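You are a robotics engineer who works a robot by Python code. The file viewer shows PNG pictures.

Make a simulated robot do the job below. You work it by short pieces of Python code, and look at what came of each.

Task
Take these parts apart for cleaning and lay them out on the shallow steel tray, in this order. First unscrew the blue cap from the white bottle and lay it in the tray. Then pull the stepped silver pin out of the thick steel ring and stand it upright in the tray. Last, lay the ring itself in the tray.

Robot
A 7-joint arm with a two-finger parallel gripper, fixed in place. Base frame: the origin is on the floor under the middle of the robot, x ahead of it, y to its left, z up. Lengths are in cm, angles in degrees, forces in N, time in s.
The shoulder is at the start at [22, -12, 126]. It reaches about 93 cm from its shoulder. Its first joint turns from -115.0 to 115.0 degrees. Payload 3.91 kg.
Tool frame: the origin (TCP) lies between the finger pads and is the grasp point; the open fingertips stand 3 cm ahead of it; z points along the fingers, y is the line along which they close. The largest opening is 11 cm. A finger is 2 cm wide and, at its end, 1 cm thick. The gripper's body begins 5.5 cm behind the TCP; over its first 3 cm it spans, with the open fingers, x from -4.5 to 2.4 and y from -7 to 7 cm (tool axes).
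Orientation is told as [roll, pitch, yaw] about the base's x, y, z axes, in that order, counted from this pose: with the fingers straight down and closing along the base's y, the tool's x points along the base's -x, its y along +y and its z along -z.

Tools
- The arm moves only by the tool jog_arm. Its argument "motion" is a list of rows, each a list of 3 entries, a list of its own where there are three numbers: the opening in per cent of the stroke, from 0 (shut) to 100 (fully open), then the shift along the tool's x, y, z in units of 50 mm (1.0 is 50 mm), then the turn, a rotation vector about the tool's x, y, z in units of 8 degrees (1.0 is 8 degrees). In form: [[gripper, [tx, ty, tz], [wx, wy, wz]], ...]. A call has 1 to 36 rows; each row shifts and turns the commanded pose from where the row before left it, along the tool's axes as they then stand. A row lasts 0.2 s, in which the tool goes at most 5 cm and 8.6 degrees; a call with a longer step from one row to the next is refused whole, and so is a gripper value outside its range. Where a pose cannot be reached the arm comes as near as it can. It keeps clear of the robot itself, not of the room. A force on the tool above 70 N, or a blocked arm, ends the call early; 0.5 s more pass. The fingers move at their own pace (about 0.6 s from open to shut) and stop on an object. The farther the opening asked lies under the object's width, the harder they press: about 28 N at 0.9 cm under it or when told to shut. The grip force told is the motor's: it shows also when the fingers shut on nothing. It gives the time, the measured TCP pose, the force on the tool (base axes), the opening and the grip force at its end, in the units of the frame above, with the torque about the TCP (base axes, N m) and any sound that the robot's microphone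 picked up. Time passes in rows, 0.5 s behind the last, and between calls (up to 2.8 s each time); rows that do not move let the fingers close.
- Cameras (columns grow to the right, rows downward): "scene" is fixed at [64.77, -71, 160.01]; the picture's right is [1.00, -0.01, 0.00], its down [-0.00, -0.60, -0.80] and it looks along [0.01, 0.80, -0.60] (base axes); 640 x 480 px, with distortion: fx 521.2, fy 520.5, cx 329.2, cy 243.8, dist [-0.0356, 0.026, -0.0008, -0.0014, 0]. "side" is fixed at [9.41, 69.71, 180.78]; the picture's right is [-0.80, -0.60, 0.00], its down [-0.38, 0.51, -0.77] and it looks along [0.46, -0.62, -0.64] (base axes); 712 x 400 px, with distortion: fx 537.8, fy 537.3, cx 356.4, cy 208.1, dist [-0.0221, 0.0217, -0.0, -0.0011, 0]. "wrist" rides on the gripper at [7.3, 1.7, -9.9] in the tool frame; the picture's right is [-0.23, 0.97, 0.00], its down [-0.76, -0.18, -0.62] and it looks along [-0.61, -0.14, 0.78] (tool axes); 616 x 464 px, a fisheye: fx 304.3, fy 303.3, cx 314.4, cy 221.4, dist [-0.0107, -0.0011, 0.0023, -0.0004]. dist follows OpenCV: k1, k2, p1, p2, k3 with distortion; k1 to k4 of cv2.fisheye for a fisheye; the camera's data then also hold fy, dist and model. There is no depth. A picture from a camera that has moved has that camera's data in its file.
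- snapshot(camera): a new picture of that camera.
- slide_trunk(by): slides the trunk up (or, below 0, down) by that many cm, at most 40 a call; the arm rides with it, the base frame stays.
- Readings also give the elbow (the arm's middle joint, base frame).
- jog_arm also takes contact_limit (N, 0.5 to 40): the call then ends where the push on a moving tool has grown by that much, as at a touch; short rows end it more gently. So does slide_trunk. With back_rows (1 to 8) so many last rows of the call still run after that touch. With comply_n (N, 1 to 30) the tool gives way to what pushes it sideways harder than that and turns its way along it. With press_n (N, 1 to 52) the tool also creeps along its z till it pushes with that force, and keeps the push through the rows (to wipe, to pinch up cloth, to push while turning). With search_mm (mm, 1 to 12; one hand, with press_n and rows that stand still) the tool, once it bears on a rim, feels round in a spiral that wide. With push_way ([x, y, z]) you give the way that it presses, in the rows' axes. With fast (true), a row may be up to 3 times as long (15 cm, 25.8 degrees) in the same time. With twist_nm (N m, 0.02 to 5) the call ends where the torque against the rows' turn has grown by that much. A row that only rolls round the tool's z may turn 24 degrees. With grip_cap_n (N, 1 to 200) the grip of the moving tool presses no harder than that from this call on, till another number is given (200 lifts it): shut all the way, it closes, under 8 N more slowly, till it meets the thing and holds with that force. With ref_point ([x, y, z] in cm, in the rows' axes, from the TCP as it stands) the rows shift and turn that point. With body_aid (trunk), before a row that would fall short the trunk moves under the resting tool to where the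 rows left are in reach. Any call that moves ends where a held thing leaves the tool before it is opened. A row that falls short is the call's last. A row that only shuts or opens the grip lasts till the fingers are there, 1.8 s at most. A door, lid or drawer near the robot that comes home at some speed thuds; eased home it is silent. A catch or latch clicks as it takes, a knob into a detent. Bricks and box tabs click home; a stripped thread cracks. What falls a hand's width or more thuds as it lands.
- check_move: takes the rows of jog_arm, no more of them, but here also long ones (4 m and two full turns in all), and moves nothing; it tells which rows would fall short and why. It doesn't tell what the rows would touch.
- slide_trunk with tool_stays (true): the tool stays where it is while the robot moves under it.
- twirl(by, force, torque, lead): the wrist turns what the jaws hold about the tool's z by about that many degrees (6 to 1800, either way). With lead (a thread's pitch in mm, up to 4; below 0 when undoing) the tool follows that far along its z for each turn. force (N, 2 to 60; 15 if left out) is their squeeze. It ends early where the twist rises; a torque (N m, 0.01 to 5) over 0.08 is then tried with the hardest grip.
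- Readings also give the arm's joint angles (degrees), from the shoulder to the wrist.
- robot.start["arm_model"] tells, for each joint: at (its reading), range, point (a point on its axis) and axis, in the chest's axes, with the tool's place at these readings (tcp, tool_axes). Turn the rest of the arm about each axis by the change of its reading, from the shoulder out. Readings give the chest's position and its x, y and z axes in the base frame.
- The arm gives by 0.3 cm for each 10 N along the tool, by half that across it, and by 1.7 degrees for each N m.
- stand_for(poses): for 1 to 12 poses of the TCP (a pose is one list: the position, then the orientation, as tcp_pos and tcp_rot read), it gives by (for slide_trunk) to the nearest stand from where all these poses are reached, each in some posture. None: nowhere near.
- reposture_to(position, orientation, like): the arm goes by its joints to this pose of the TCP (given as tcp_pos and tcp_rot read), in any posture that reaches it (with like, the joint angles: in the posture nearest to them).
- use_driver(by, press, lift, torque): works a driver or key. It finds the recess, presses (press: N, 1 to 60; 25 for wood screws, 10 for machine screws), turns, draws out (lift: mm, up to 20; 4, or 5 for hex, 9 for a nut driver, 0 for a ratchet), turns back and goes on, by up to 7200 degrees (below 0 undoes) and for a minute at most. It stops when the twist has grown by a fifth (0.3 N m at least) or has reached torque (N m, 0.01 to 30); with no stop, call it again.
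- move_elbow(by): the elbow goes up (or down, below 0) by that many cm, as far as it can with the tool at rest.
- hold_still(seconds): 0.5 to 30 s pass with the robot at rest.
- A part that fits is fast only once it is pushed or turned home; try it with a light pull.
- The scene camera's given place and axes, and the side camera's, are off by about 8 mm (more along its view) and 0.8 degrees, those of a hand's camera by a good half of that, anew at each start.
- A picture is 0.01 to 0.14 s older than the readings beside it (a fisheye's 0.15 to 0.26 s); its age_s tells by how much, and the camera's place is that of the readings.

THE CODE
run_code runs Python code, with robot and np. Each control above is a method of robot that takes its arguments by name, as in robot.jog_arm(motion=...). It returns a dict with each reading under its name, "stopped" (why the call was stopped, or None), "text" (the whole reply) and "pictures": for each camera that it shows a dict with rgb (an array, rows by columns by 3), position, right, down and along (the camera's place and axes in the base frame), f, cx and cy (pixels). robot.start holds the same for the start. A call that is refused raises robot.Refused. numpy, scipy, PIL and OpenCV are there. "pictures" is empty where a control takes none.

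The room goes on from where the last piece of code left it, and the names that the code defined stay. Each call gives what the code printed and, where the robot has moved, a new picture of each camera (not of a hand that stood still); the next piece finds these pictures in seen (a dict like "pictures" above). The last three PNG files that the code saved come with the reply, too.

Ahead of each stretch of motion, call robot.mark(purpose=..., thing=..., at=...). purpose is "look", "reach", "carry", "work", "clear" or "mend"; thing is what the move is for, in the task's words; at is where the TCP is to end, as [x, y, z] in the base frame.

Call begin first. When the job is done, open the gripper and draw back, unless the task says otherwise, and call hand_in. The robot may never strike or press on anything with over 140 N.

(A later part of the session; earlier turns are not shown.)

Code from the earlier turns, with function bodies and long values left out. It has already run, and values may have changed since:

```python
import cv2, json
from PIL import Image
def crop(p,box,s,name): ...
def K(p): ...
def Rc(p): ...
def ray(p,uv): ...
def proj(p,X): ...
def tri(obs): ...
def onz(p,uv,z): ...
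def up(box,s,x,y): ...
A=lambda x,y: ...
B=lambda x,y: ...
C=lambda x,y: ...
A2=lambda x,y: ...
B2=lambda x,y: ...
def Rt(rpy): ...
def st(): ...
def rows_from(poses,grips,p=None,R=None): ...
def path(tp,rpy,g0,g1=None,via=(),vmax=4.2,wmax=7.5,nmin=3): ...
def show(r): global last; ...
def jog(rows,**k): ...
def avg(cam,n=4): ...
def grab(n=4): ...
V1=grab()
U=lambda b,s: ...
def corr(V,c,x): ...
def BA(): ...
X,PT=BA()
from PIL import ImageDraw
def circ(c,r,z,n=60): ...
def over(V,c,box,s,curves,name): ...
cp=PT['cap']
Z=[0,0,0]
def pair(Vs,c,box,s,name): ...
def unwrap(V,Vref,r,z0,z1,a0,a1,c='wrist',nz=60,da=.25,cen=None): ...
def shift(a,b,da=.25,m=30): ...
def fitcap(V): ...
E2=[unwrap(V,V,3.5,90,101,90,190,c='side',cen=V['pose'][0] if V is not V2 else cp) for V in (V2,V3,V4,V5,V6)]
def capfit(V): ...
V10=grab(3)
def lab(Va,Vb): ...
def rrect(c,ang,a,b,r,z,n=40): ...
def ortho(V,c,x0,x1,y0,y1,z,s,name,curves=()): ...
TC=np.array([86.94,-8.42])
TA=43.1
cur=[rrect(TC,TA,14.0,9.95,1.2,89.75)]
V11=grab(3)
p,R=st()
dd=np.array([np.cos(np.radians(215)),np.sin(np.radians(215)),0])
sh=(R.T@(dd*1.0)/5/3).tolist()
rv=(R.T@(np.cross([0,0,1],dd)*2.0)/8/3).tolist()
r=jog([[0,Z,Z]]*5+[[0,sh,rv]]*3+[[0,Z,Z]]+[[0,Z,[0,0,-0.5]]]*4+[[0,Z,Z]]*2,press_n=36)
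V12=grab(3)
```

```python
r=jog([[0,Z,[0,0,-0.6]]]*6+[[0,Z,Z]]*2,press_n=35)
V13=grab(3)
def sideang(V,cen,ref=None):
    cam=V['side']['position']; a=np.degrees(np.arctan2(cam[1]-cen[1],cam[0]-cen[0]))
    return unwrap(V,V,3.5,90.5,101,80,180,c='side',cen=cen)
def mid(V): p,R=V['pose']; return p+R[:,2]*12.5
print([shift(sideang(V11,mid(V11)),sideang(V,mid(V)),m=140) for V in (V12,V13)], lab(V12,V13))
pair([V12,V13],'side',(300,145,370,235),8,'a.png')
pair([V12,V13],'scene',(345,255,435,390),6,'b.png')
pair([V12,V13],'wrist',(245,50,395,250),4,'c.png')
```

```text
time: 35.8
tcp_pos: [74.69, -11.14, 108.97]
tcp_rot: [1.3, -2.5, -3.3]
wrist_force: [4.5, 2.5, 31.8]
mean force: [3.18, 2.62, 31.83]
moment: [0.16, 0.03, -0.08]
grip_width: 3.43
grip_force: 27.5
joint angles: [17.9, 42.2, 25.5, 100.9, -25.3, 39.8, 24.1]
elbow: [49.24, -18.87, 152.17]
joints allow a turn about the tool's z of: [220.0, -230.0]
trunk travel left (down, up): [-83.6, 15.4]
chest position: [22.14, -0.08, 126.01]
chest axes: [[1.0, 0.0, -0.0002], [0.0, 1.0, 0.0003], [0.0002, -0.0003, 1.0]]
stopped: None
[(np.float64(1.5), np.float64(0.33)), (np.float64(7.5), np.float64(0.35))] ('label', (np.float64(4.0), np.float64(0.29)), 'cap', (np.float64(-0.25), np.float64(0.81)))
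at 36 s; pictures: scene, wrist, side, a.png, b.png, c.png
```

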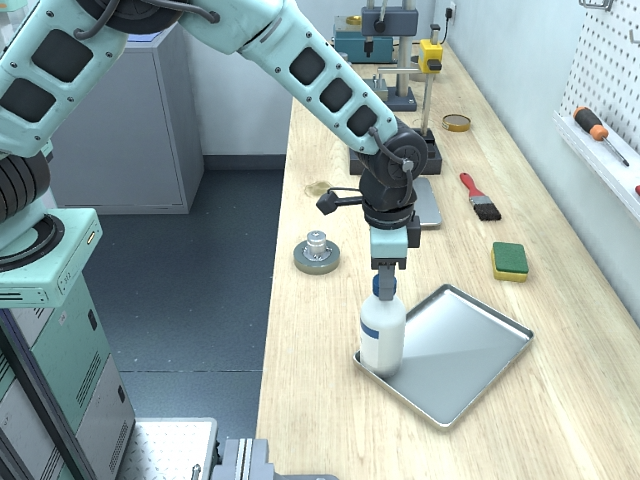

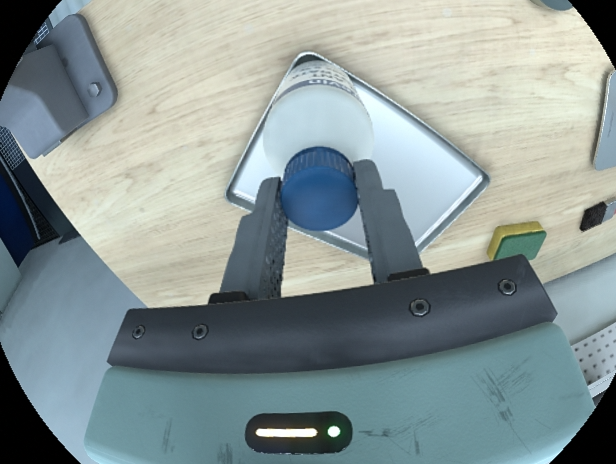

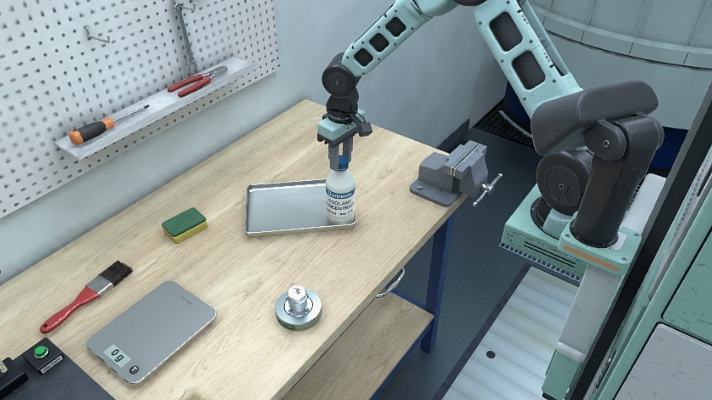

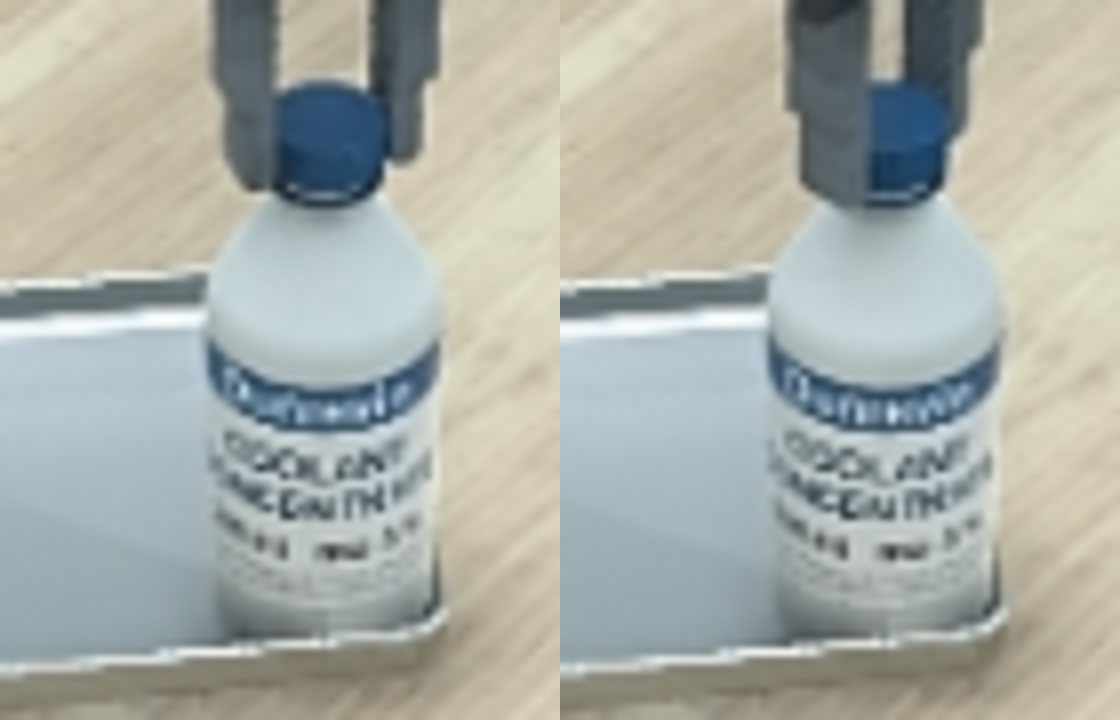

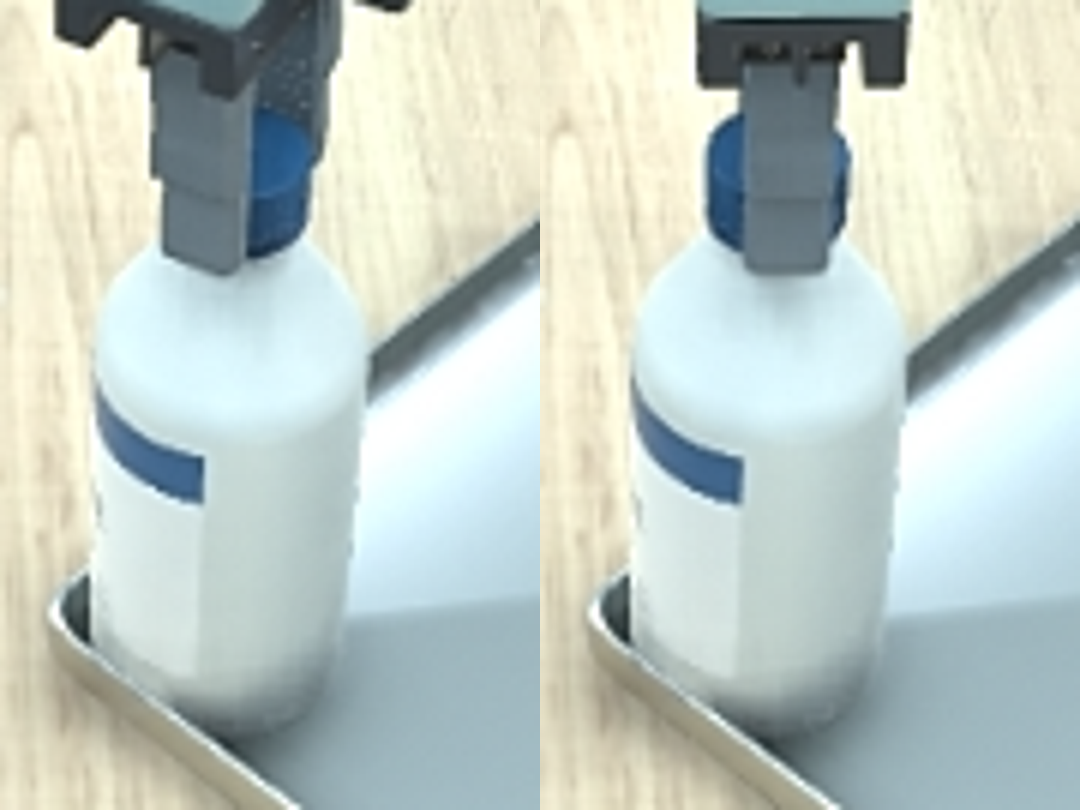

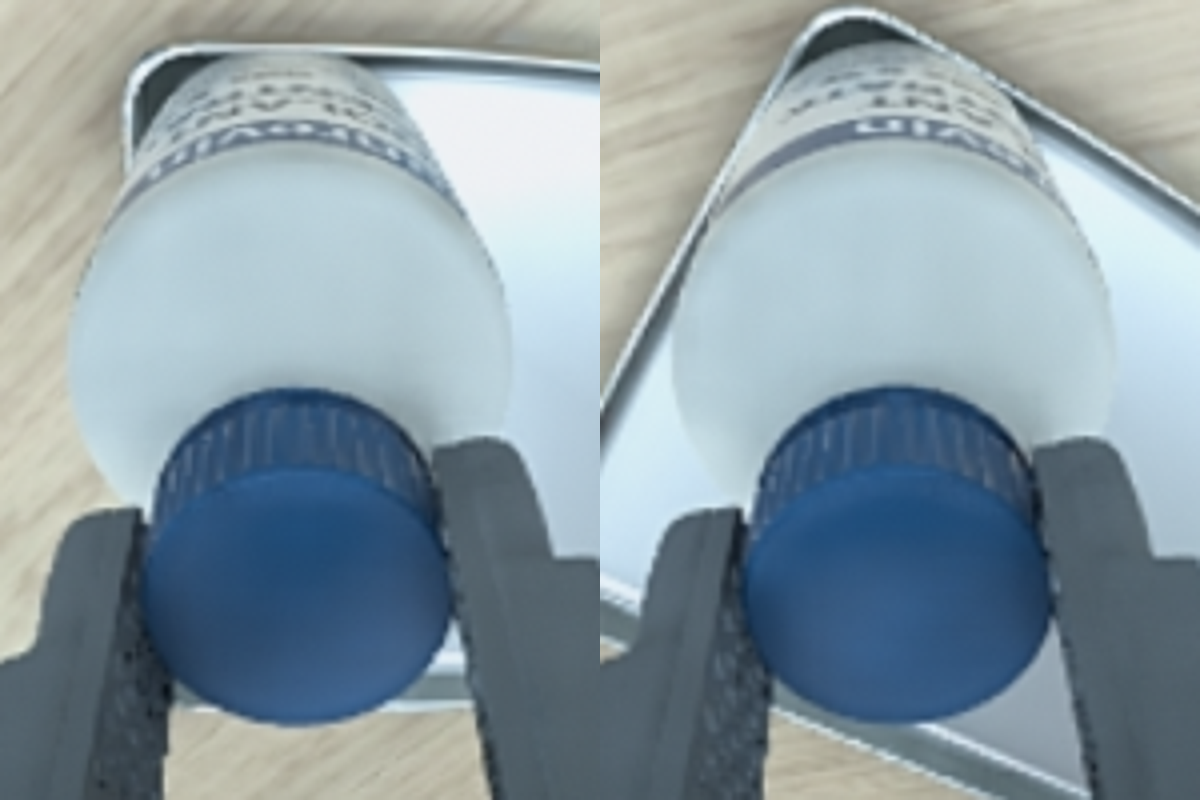

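```python
robot.mark(purpose='carry',thing='white bottle',at=[76.05,16.85,108.6])
p,R=st()
sh=(R.T@(dd*1.0+np.array([0,0,2.1]))/5/3).tolist(); rv=(R.T@(np.cross([0,0,1],dd)*-2.0)/8/3).tolist()
r=jog([[0,sh,rv]]*3+[[0,(R.T@np.array([.4,0,.25])/5).tolist(),Z]]+[[0,Z,Z]]*2)
if r['mean force'][2]<-2.2 and not r['stopped']:
    p,R=st()
    r=jog(path([76.05,16.85,109.5],[0,0,-42],0,via=[p+[.6,-.6,8],[76,3,113],[76.05,16.85,114]],vmax=3.2))
V14=grab(2)
over(V14,'scene',(335,150,425,280),8,[circ(cp,1.76,cp[2]),circ(cp,3.45,88.3)],'a.png')
pair([V13,V14],'wrist',(245,50,395,250),4,'c.png')
```

```text
time: 37.1
tcp_pos: [74.01, -12.12, 109.61]
tcp_rot: [-0.1, 0.0, -3.3]
wrist_force: [-1.4, 0.1, -4.0]
mean force: [0.29, 0.01, -3.69]
moment: [0.03, 0.01, -0.04]
grip_width: 3.43
grip_force: 28.0
joint angles: [18.1, 41.6, 25.4, 100.3, -24.6, 43.6, 23.0]
elbow: [48.9, -19.17, 152.15]
joints allow a turn about the tool's z of: [220.0, -220.0]
trunk travel left (down, up): [-83.6, 15.4]
chest position: [22.15, 0.05, 126.0]
chest axes: [[1.0, -0.0001, -0.0012], [0.0001, 1.0, 0.0006], [0.0012, -0.0006, 1.0]]
stopped: None
time: 41.0
tcp_pos: [75.92, 16.83, 109.56]
tcp_rot: [0.2, -0.3, -41.6]
wrist_force: [-0.6, 0.3, -2.9]
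moment: [0.03, -0.01, 0.01]
grip_width: 3.43
grip_force: 27.7
joint angles: [-19.1, 51.1, 15.7, 77.3, -15.5, 53.4, 80.1]
elbow: [51.89, -0.56, 147.18]
joints allow a turn about the tool's z of: [130.0, -280.0]
trunk travel left (down, up): [-83.6, 15.4]
chest position: [22.13, -0.04, 126.09]
chest axes: [[1.0, 0.0, -0.0013], [0.0, 1.0, 0.0001], [0.0013, -0.0001, 1.0]]
stopped: None
at 41 s; pictures: scene, wrist, side, a.png, c.png
```

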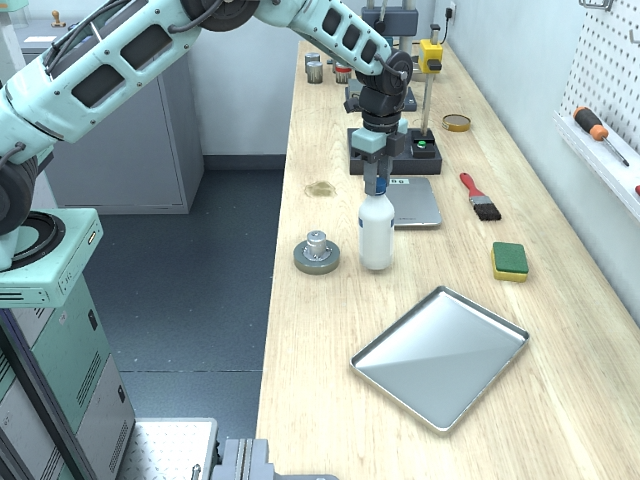

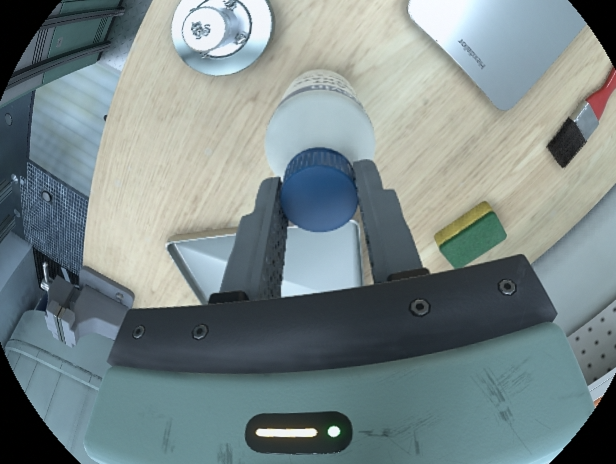

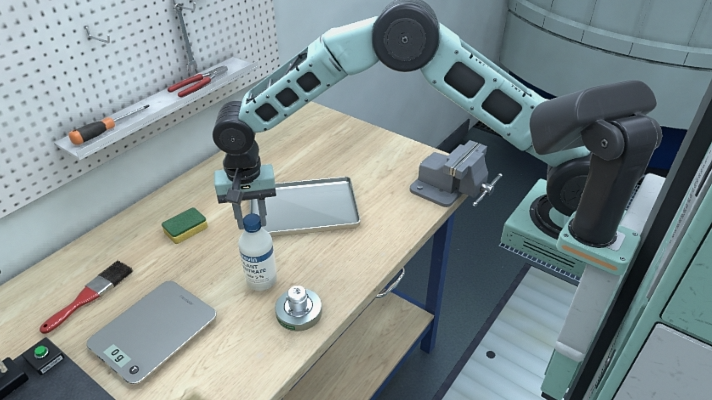

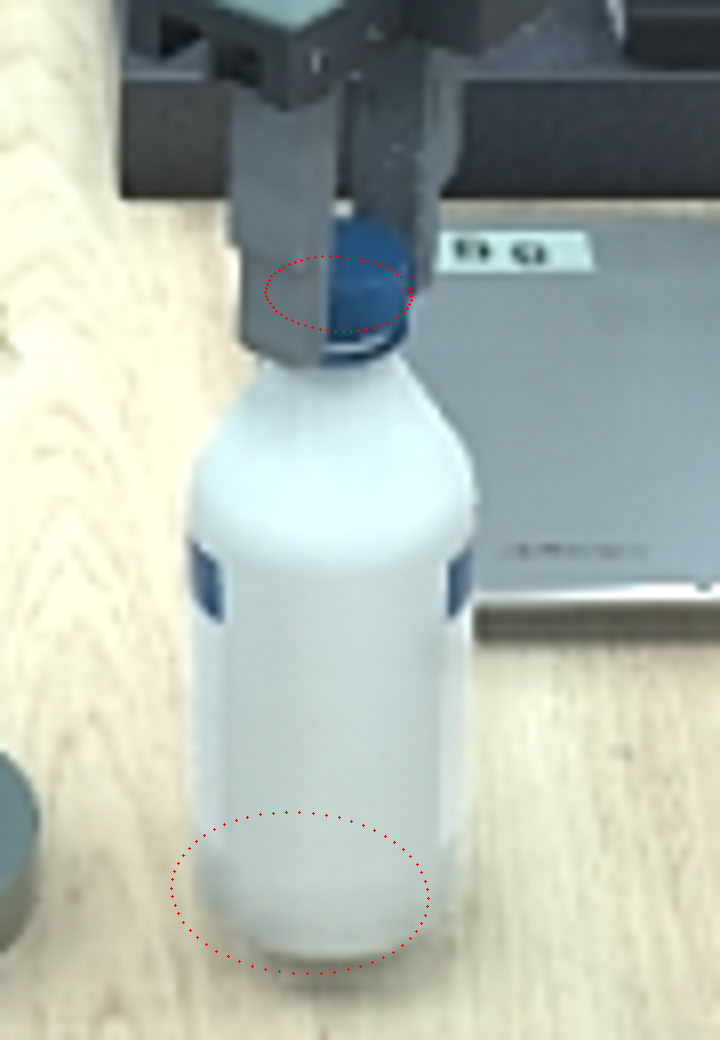

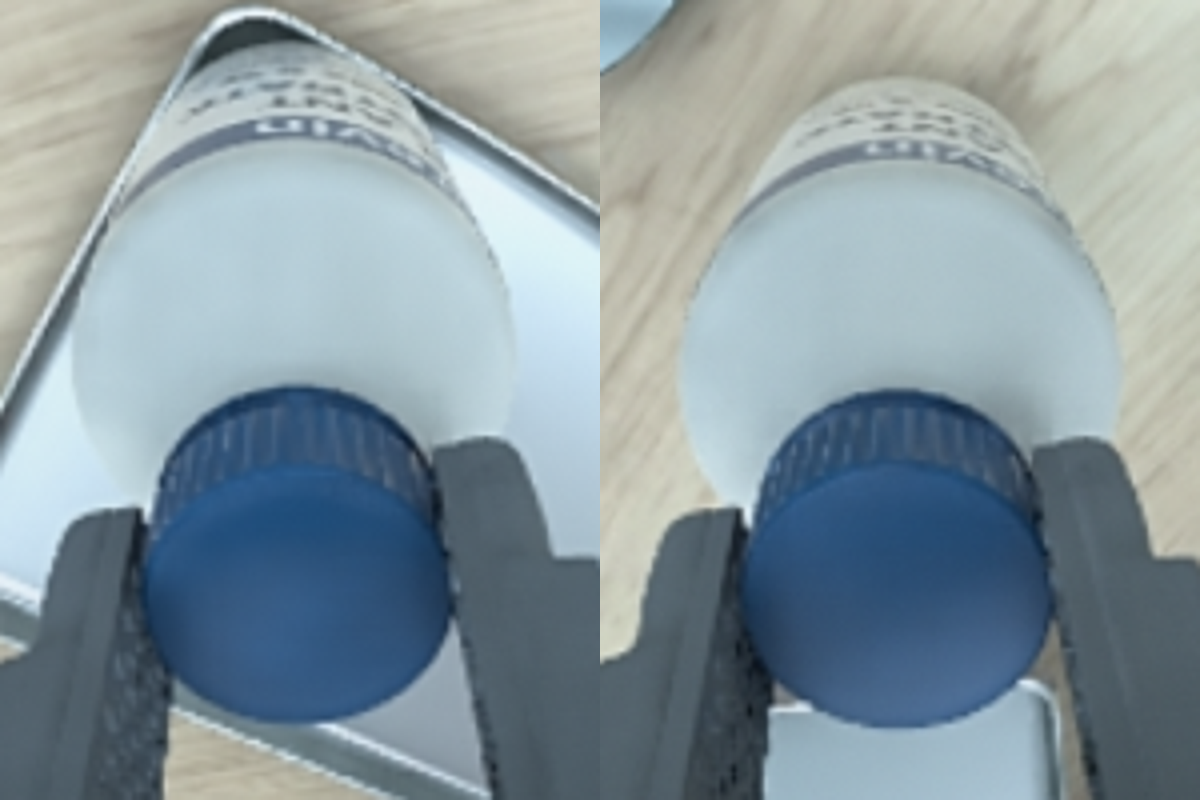

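```python
p,R=st()
rv=(R.T@np.array([1.33,1.9,0])/8/2).tolist(); dn=(R.T@np.array([0.03,0,-.3])/5).tolist()
r=jog([[0,dn,rv]]*2+[[0,dn,Z]]*3,contact_limit=4)
print(r['tcp_pos'])
V15=grab(2)
over(V15,'scene',(335,150,425,280),8,[circ(cp,1.76,cp[2]),circ(cp,3.45,88.3)],'a.png')
over(V15,'side',(220,190,300,300),9,[circ(cp,1.76,cp[2]),circ(cp,3.45,88.3)],'b.png')
```

```text
time: 42.6
tcp_pos: [76.23, 16.93, 108.52]
tcp_rot: [0.0, 2.1, -41.7]
wrist_force: [-0.7, 0.2, -2.4]
moment: [-0.04, -0.01, -0.02]
grip_width: 3.43
grip_force: 28.2
joint angles: [-17.8, 52.9, 16.8, 75.8, -14.0, 54.0, 78.3]
elbow: [52.84, -0.91, 146.15]
joints allow a turn about the tool's z of: [130.0, -280.0]
trunk travel left (down, up): [-83.6, 15.4]
chest position: [22.13, -0.04, 126.08]
chest axes: [[1.0, 0.0, -0.0013], [0.0, 1.0, 0.0001], [0.0013, -0.0001, 1.0]]
stopped in row 5: the force on the tool changed by as much as was asked; the commanded pose now lies on the row's line, as far along as the tool got
stopped: stopped in row 5: the force on the tool changed by as much as was asked; the commanded pose now lies on the row's line, as far along as the tool got
[76.23, 16.93, 108.52]
at 43 s; pictures: scene, wrist, side, a.png, b.png
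```

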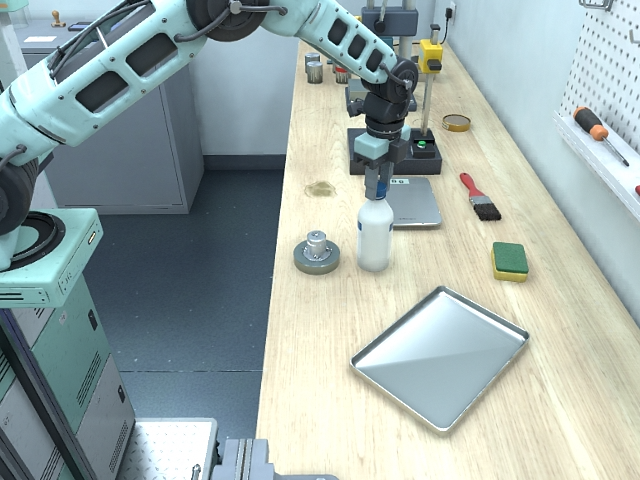

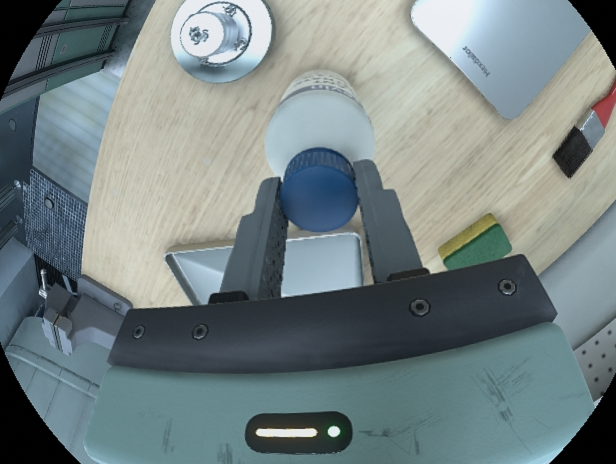

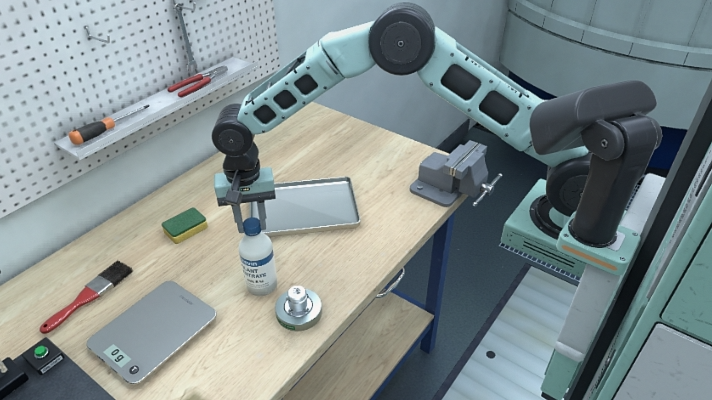

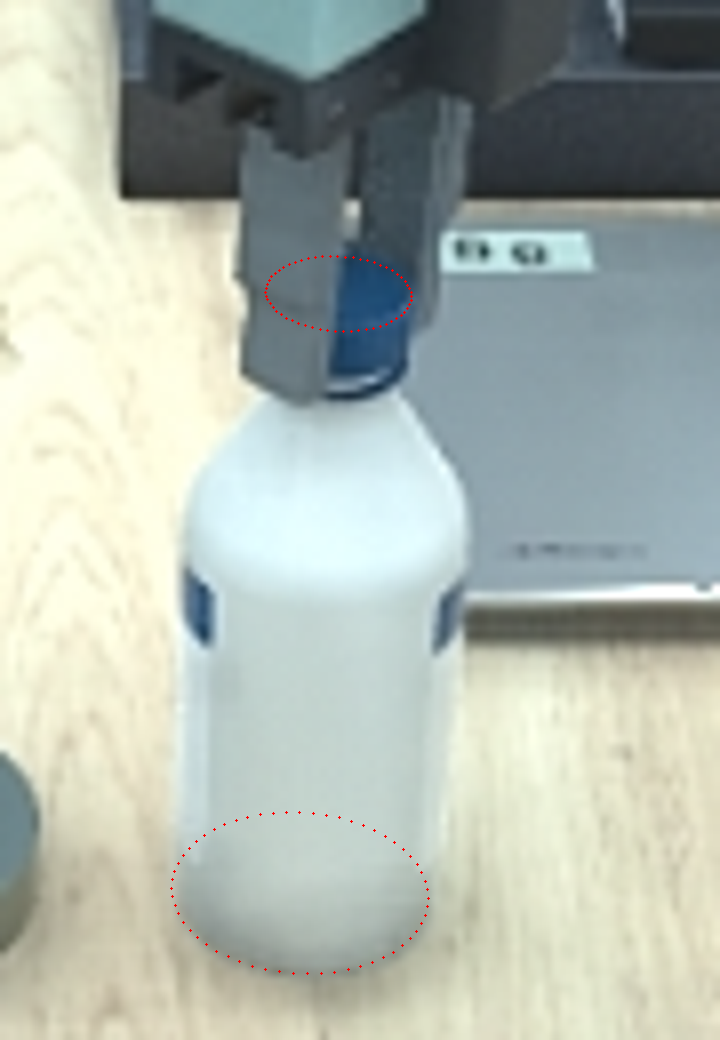

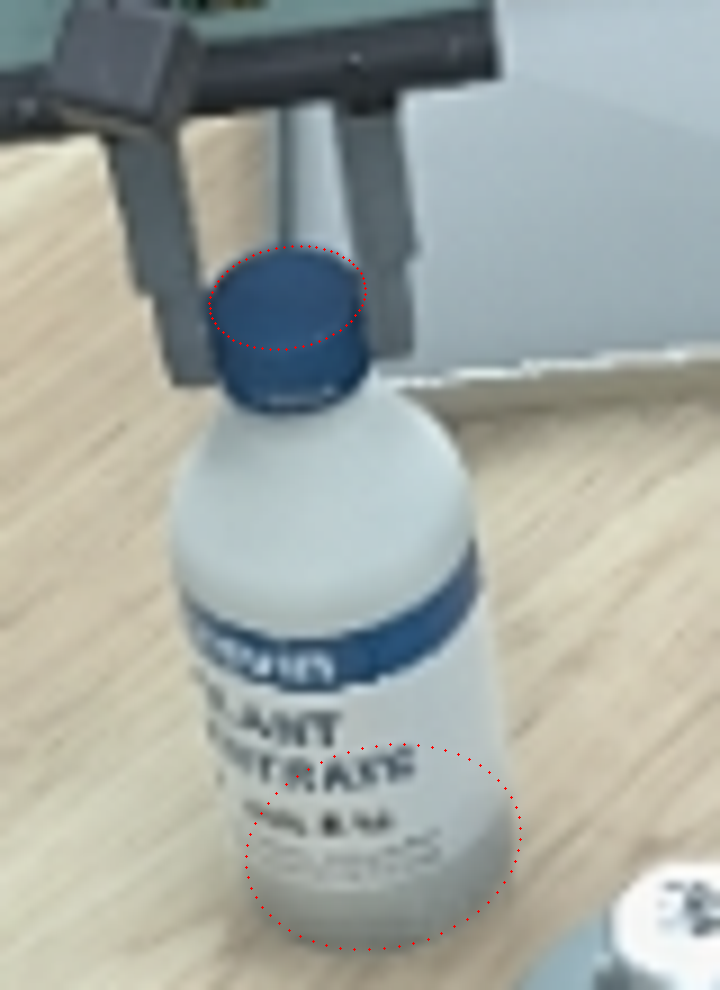

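```python
robot.mark(purpose='work',thing='blue cap',at=[76.05,16.86,108.5])
p,R=st()
lv=rows_from([(np.array([76.1,16.86,108.5]),Rt([0,0,-46]))],[46])
r=jog([[46,Z,Z]]+lv+[[46,Z,[0,0,w]] for w in (1.5,2.5,2.8,2.4,1.3)])
V16=grab(3)
c=capfit(V16); p,R=st(); print(c,p+R@c)
over(V16,'wrist',(230,50,420,260),5,[circ(cp,1.76,cp[2]),circ(p,.05,cp[2],6),circ(cp,3.45,88.3)],'c.png')
```

```text
time: 44.9
tcp_pos: [75.72, 16.77, 108.52]
tcp_rot: [-0.4, -0.2, -130.1]
wrist_force: [0.8, -0.5, 0.1]
moment: [-0.02, -0.02, -0.06]
grip_width: 5.04
grip_force: 0.1
joint angles: [-31.5, 51.4, -5.8, 77.0, 6.0, 52.3, 154.2]
elbow: [49.47, 4.36, 147.18]
joints allow a turn about the tool's z of: [50.0, -360.0]
trunk travel left (down, up): [-83.6, 15.4]
chest position: [22.11, -0.04, 126.07]
chest axes: [[1.0, 0.0, -0.0011], [0.0, 1.0, 0.0], [0.0011, 0.0, 1.0]]
stopped: None
[0.49290826 0.21290444 1.25902881] [ 76.19078567  17.01219635 107.25780264]
at 45 s; pictures: scene, wrist, side, c.png
```

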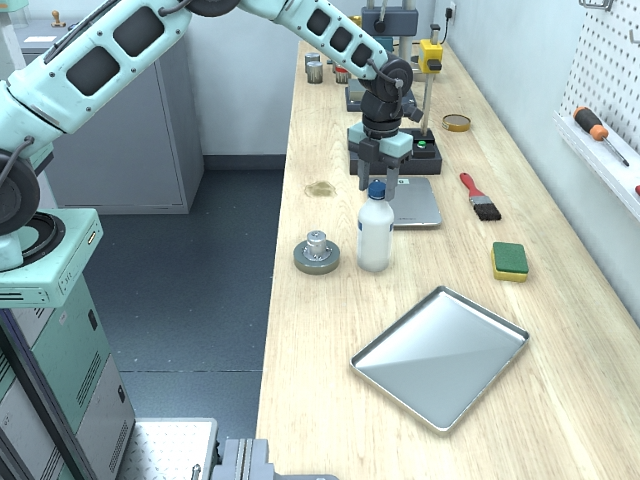

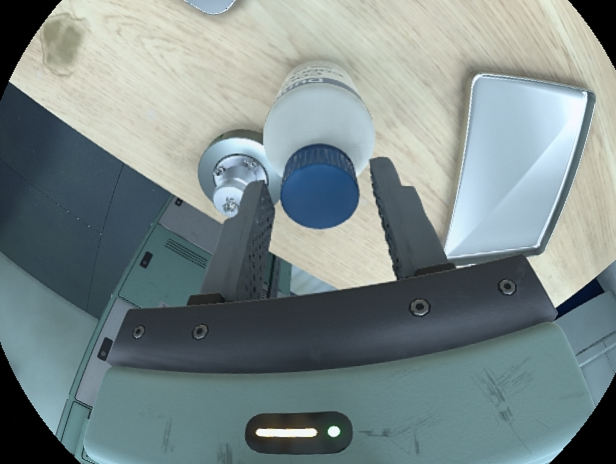

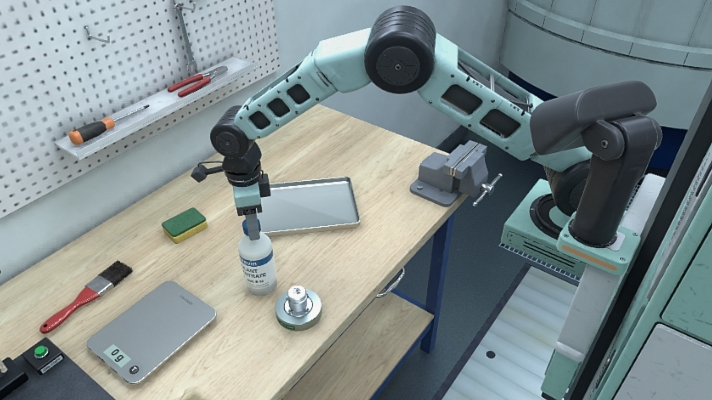

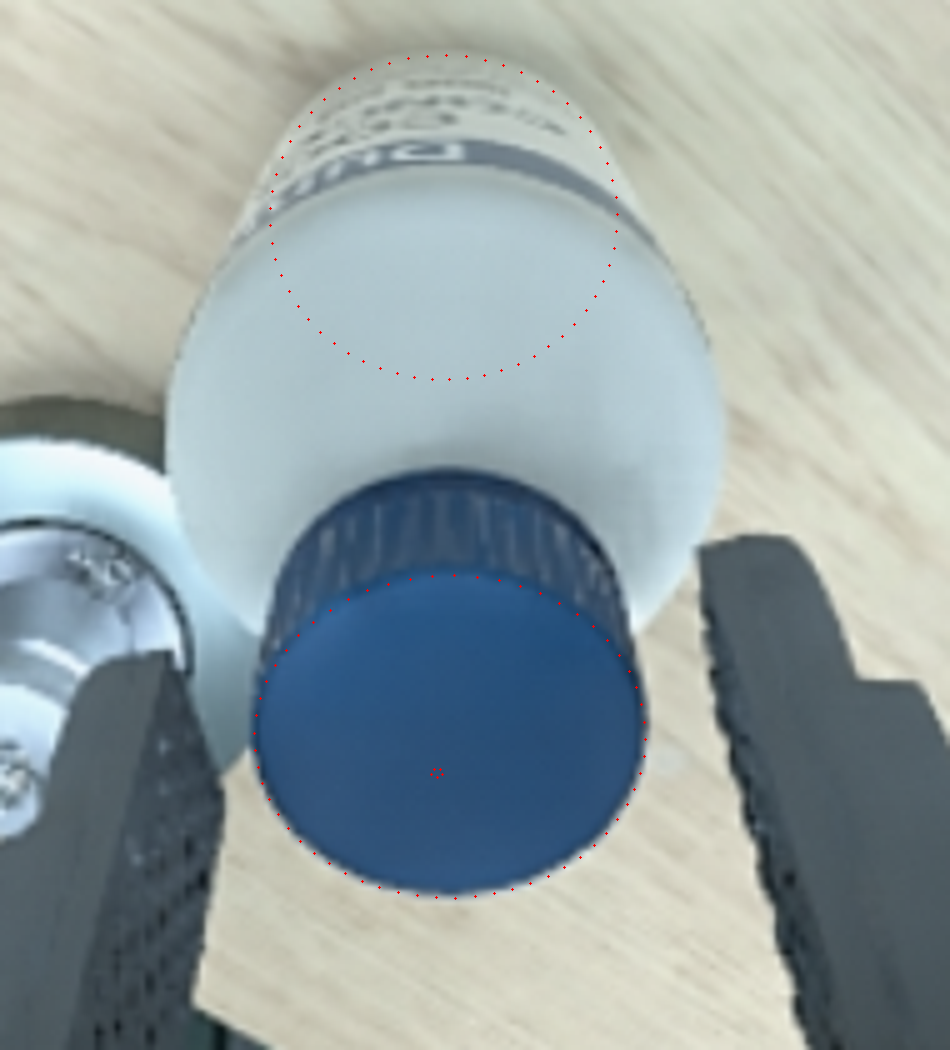

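```python
p,R=st()
r=jog([[42,(R.T@np.array([.17,.07,0.03])/5).tolist(),Z],[0,Z,Z]])
r=jog([[0,Z,Z]]*3+[[0,Z,[0,0,-w]] for w in (.5,1,1.5,1.75,1.75,1.75,1.75,1.75,1.75,1.75,1.0)],press_n=20)
V17=grab(2)
print(shift(E2[0],unwrap(V17,V17,3.5,90,101,90,190,c='side',cen=cp),m=120))
pair([V16,V17],'scene',(345,170,405,280),8,'a.png')
pair([V16,V17],'side',(228,200,290,300),8,'b.png')
```

```text
time: 46.1
tcp_pos: [75.93, 16.82, 108.51]
tcp_rot: [-0.4, -0.2, -130.2]
wrist_force: [-0.6, -0.5, 0.4]
moment: [0.07, 0.08, 0.01]
grip_width: 3.45
grip_force: 27.8
joint angles: [-31.4, 51.5, -5.8, 76.5, 6.1, 52.5, 154.2]
elbow: [49.74, 4.58, 146.91]
joints allow a turn about the tool's z of: [50.0, -360.0]
trunk travel left (down, up): [-83.6, 15.4]
chest position: [22.1, -0.04, 126.07]
chest axes: [[1.0, 0.0, -0.0011], [0.0, 1.0, 0.0001], [0.0011, -0.0001, 1.0]]
stopped: None
time: 49.5
tcp_pos: [76.29, 17.0, 108.75]
tcp_rot: [0.2, -0.4, -0.4]
wrist_force: [3.4, 1.5, 21.7]
moment: [0.06, -0.06, -0.08]
grip_width: 3.45
grip_force: 27.8
joint angles: [-15.6, 53.4, 21.8, 76.3, -21.8, 53.9, 42.6]
elbow: [53.04, -1.9, 146.15]
joints allow a turn about the tool's z of: [180.0, -240.0]
trunk travel left (down, up): [-83.6, 15.4]
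chest position: [22.01, -0.0, 125.97]
chest axes: [[1.0, 0.0001, -0.0006], [-0.0001, 1.0, 0.0002], [0.0006, -0.0002, 1.0]]
stopped: None
(np.float64(-6.0), np.float64(0.77))
at 49 s; pictures: scene, wrist, side, a.png, b.png
```

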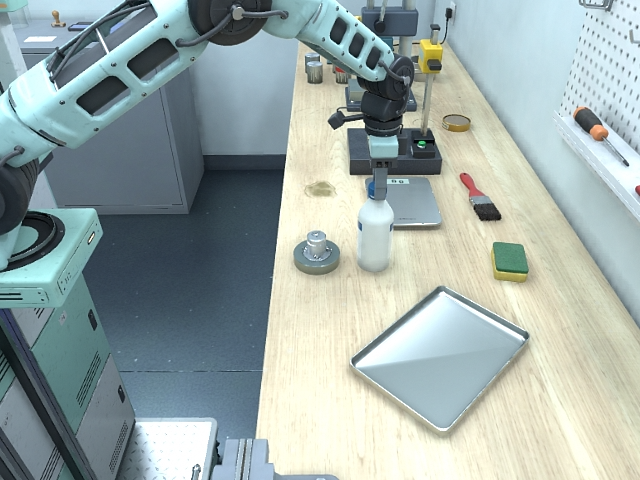

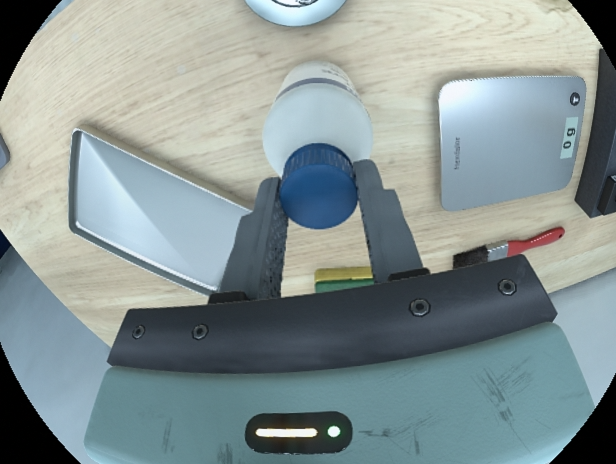

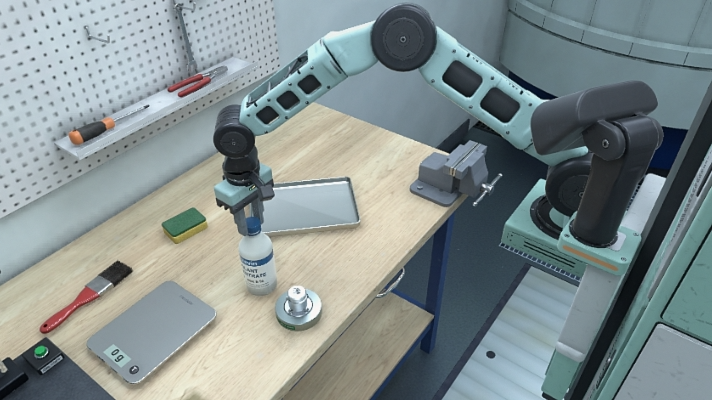

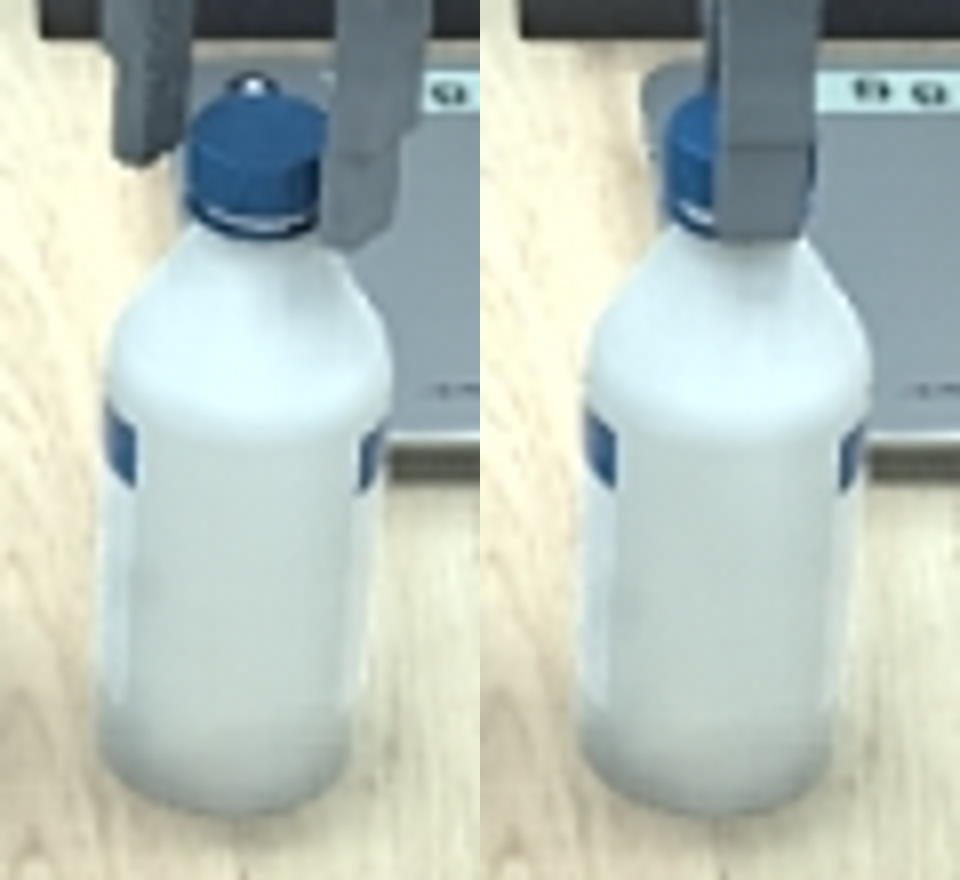

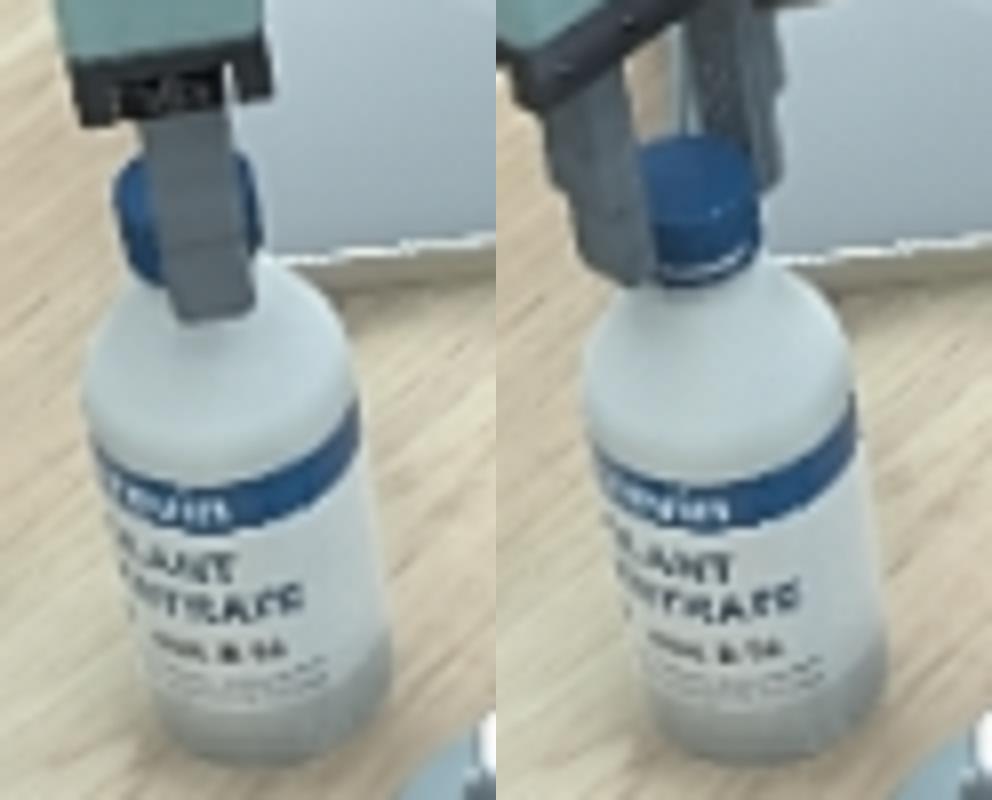

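```python
p,R=st()
first=[[0,(R.T@np.array([.28,.12,0])/5).tolist(),[0,0,-.5]]]
try:
    r=jog(first+[[0,Z,[0,0,-w]] for w in [1,1.5]+[1.75]*13+[1]],press_n=17,ref_point=[.22,0,0])
except robot.Refused as e:
    print('refused',e)
    r=jog(first+[[0,Z,[0,0,-1.05]]]*25,press_n=17,ref_point=[.22,0,0])
V18=grab(3)
print(shift(E2[0],unwrap(V18,V18,3.5,90,101,90,190,c='side',cen=cp),m=120))
pair([V16,V18],'scene',(345,170,405,280),8,'a.png')
pair([V17,V18],'side',(228,200,290,300),8,'b.png')
```

```text
time: 53.3
tcp_pos: [76.0, 16.93, 108.65]
tcp_rot: [0.3, -0.3, -146.2]
wrist_force: [-2.1, -0.7, 16.5]
moment: [-0.05, -0.02, -0.03]
grip_width: 3.45
grip_force: 28.1
joint angles: [1.4, 65.6, 58.0, 76.5, -56.4, 68.4, -152.5]
elbow: [57.51, -9.54, 140.11]
joints allow a turn about the tool's z of: [360.0, -20.0]
trunk travel left (down, up): [-83.6, 15.4]
chest position: [22.01, -0.03, 125.96]
chest axes: [[1.0, 0.0, -0.0006], [0.0, 1.0, 0.0004], [0.0006, -0.0004, 1.0]]
stopped: None
(np.float64(-6.5), np.float64(0.79))
at 53 s; pictures: scene, wrist, side, a.png, b.png
```

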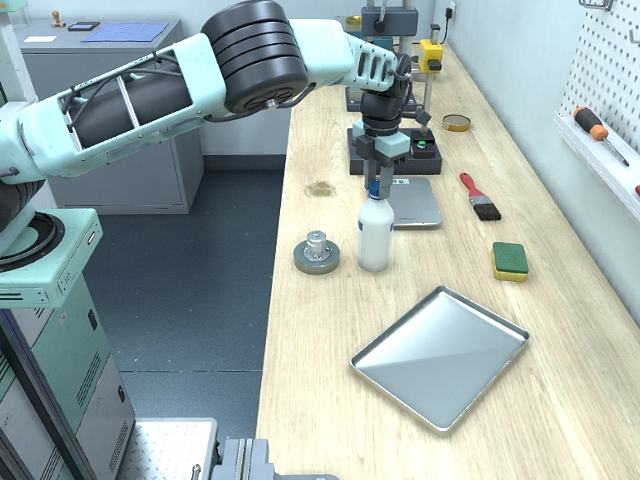

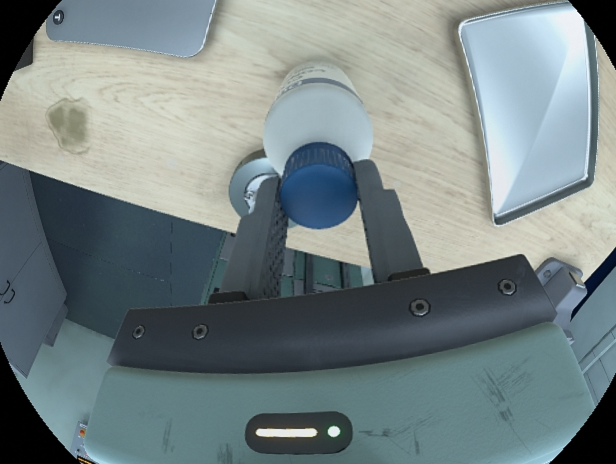

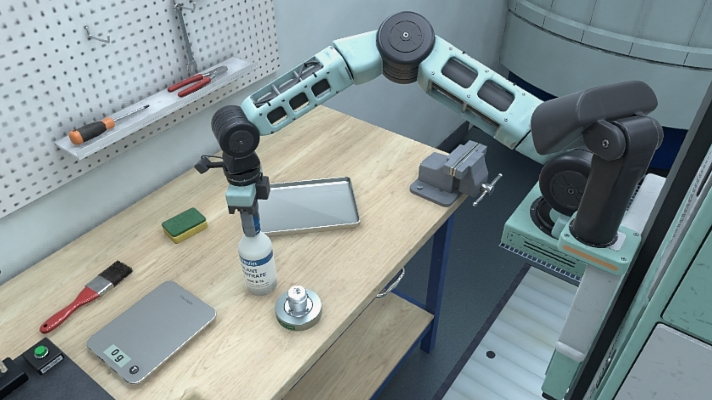

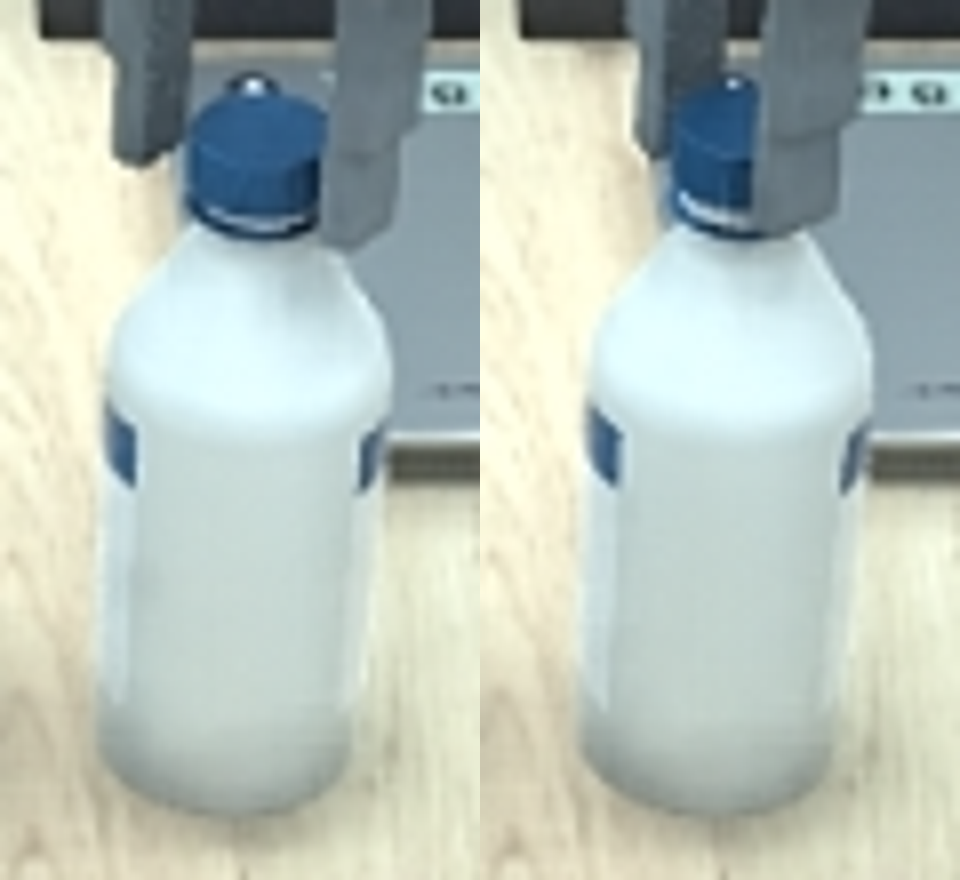

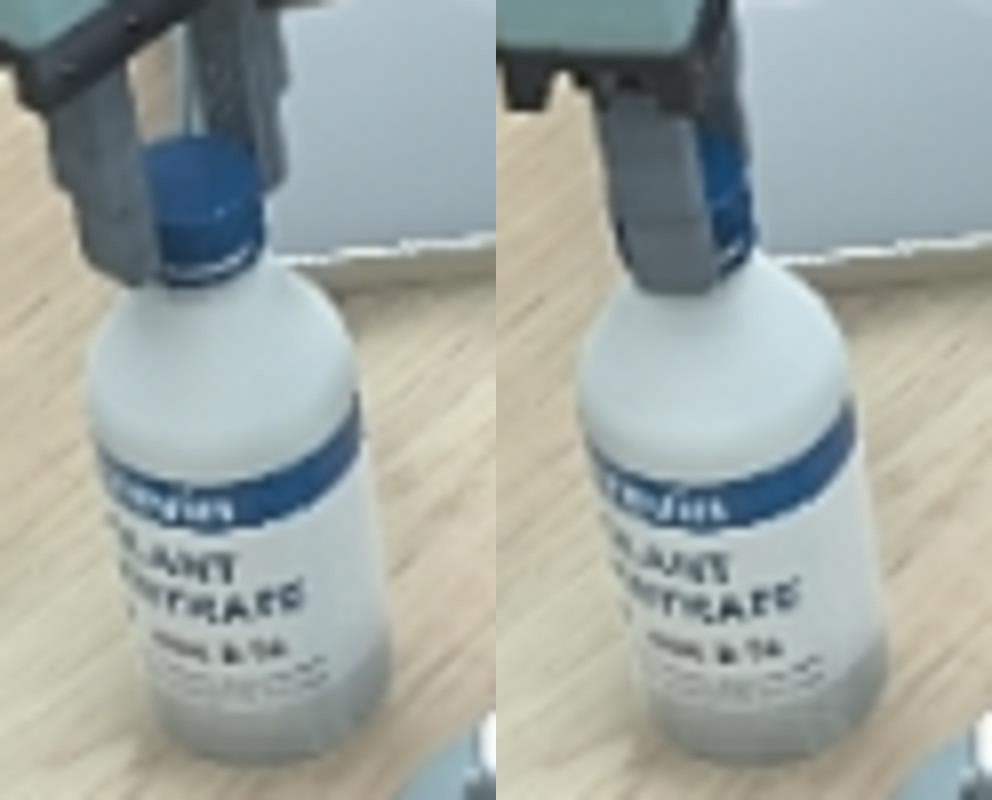

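```python
p,R=st()
W=lambda v:(R.T@np.array(v,float)/5).tolist()
r=jog([[0,W([-.08,-.03,.45]),Z],[0,W([-.07,-.02,.4]),Z],[0,W([0,0,.25]),Z],[0,W([0,0,.2]),Z]]+[[0,Z,Z]]*3)
V19=grab(3)
pair([V18,V19],'scene',(345,170,405,280),8,'a.png')
pair([V18,V19],'wrist',(245,50,395,250),4,'c.png')
```

```text
time: 54.8
tcp_pos: [75.75, 16.76, 109.15]
tcp_rot: [0.2, -0.3, -146.1]
wrist_force: [0.8, -0.7, 0.4]
mean force: [0.36, 0.13, -0.32]
moment: [0.02, -0.02, 0.01]
grip_width: 3.45
grip_force: 28.1
joint angles: [1.8, 64.9, 58.1, 77.4, -56.0, 68.4, -152.3]
elbow: [57.56, -10.15, 140.47]
joints allow a turn about the tool's z of: [360.0, -20.0]
trunk travel left (down, up): [-83.6, 15.4]
chest position: [22.17, -0.15, 125.98]
chest axes: [[1.0, 0.0, -0.0012], [0.0, 1.0, 0.0002], [0.0012, -0.0002, 1.0]]
stopped: None
at 55 s; pictures: scene, wrist, side, a.png, c.png
```

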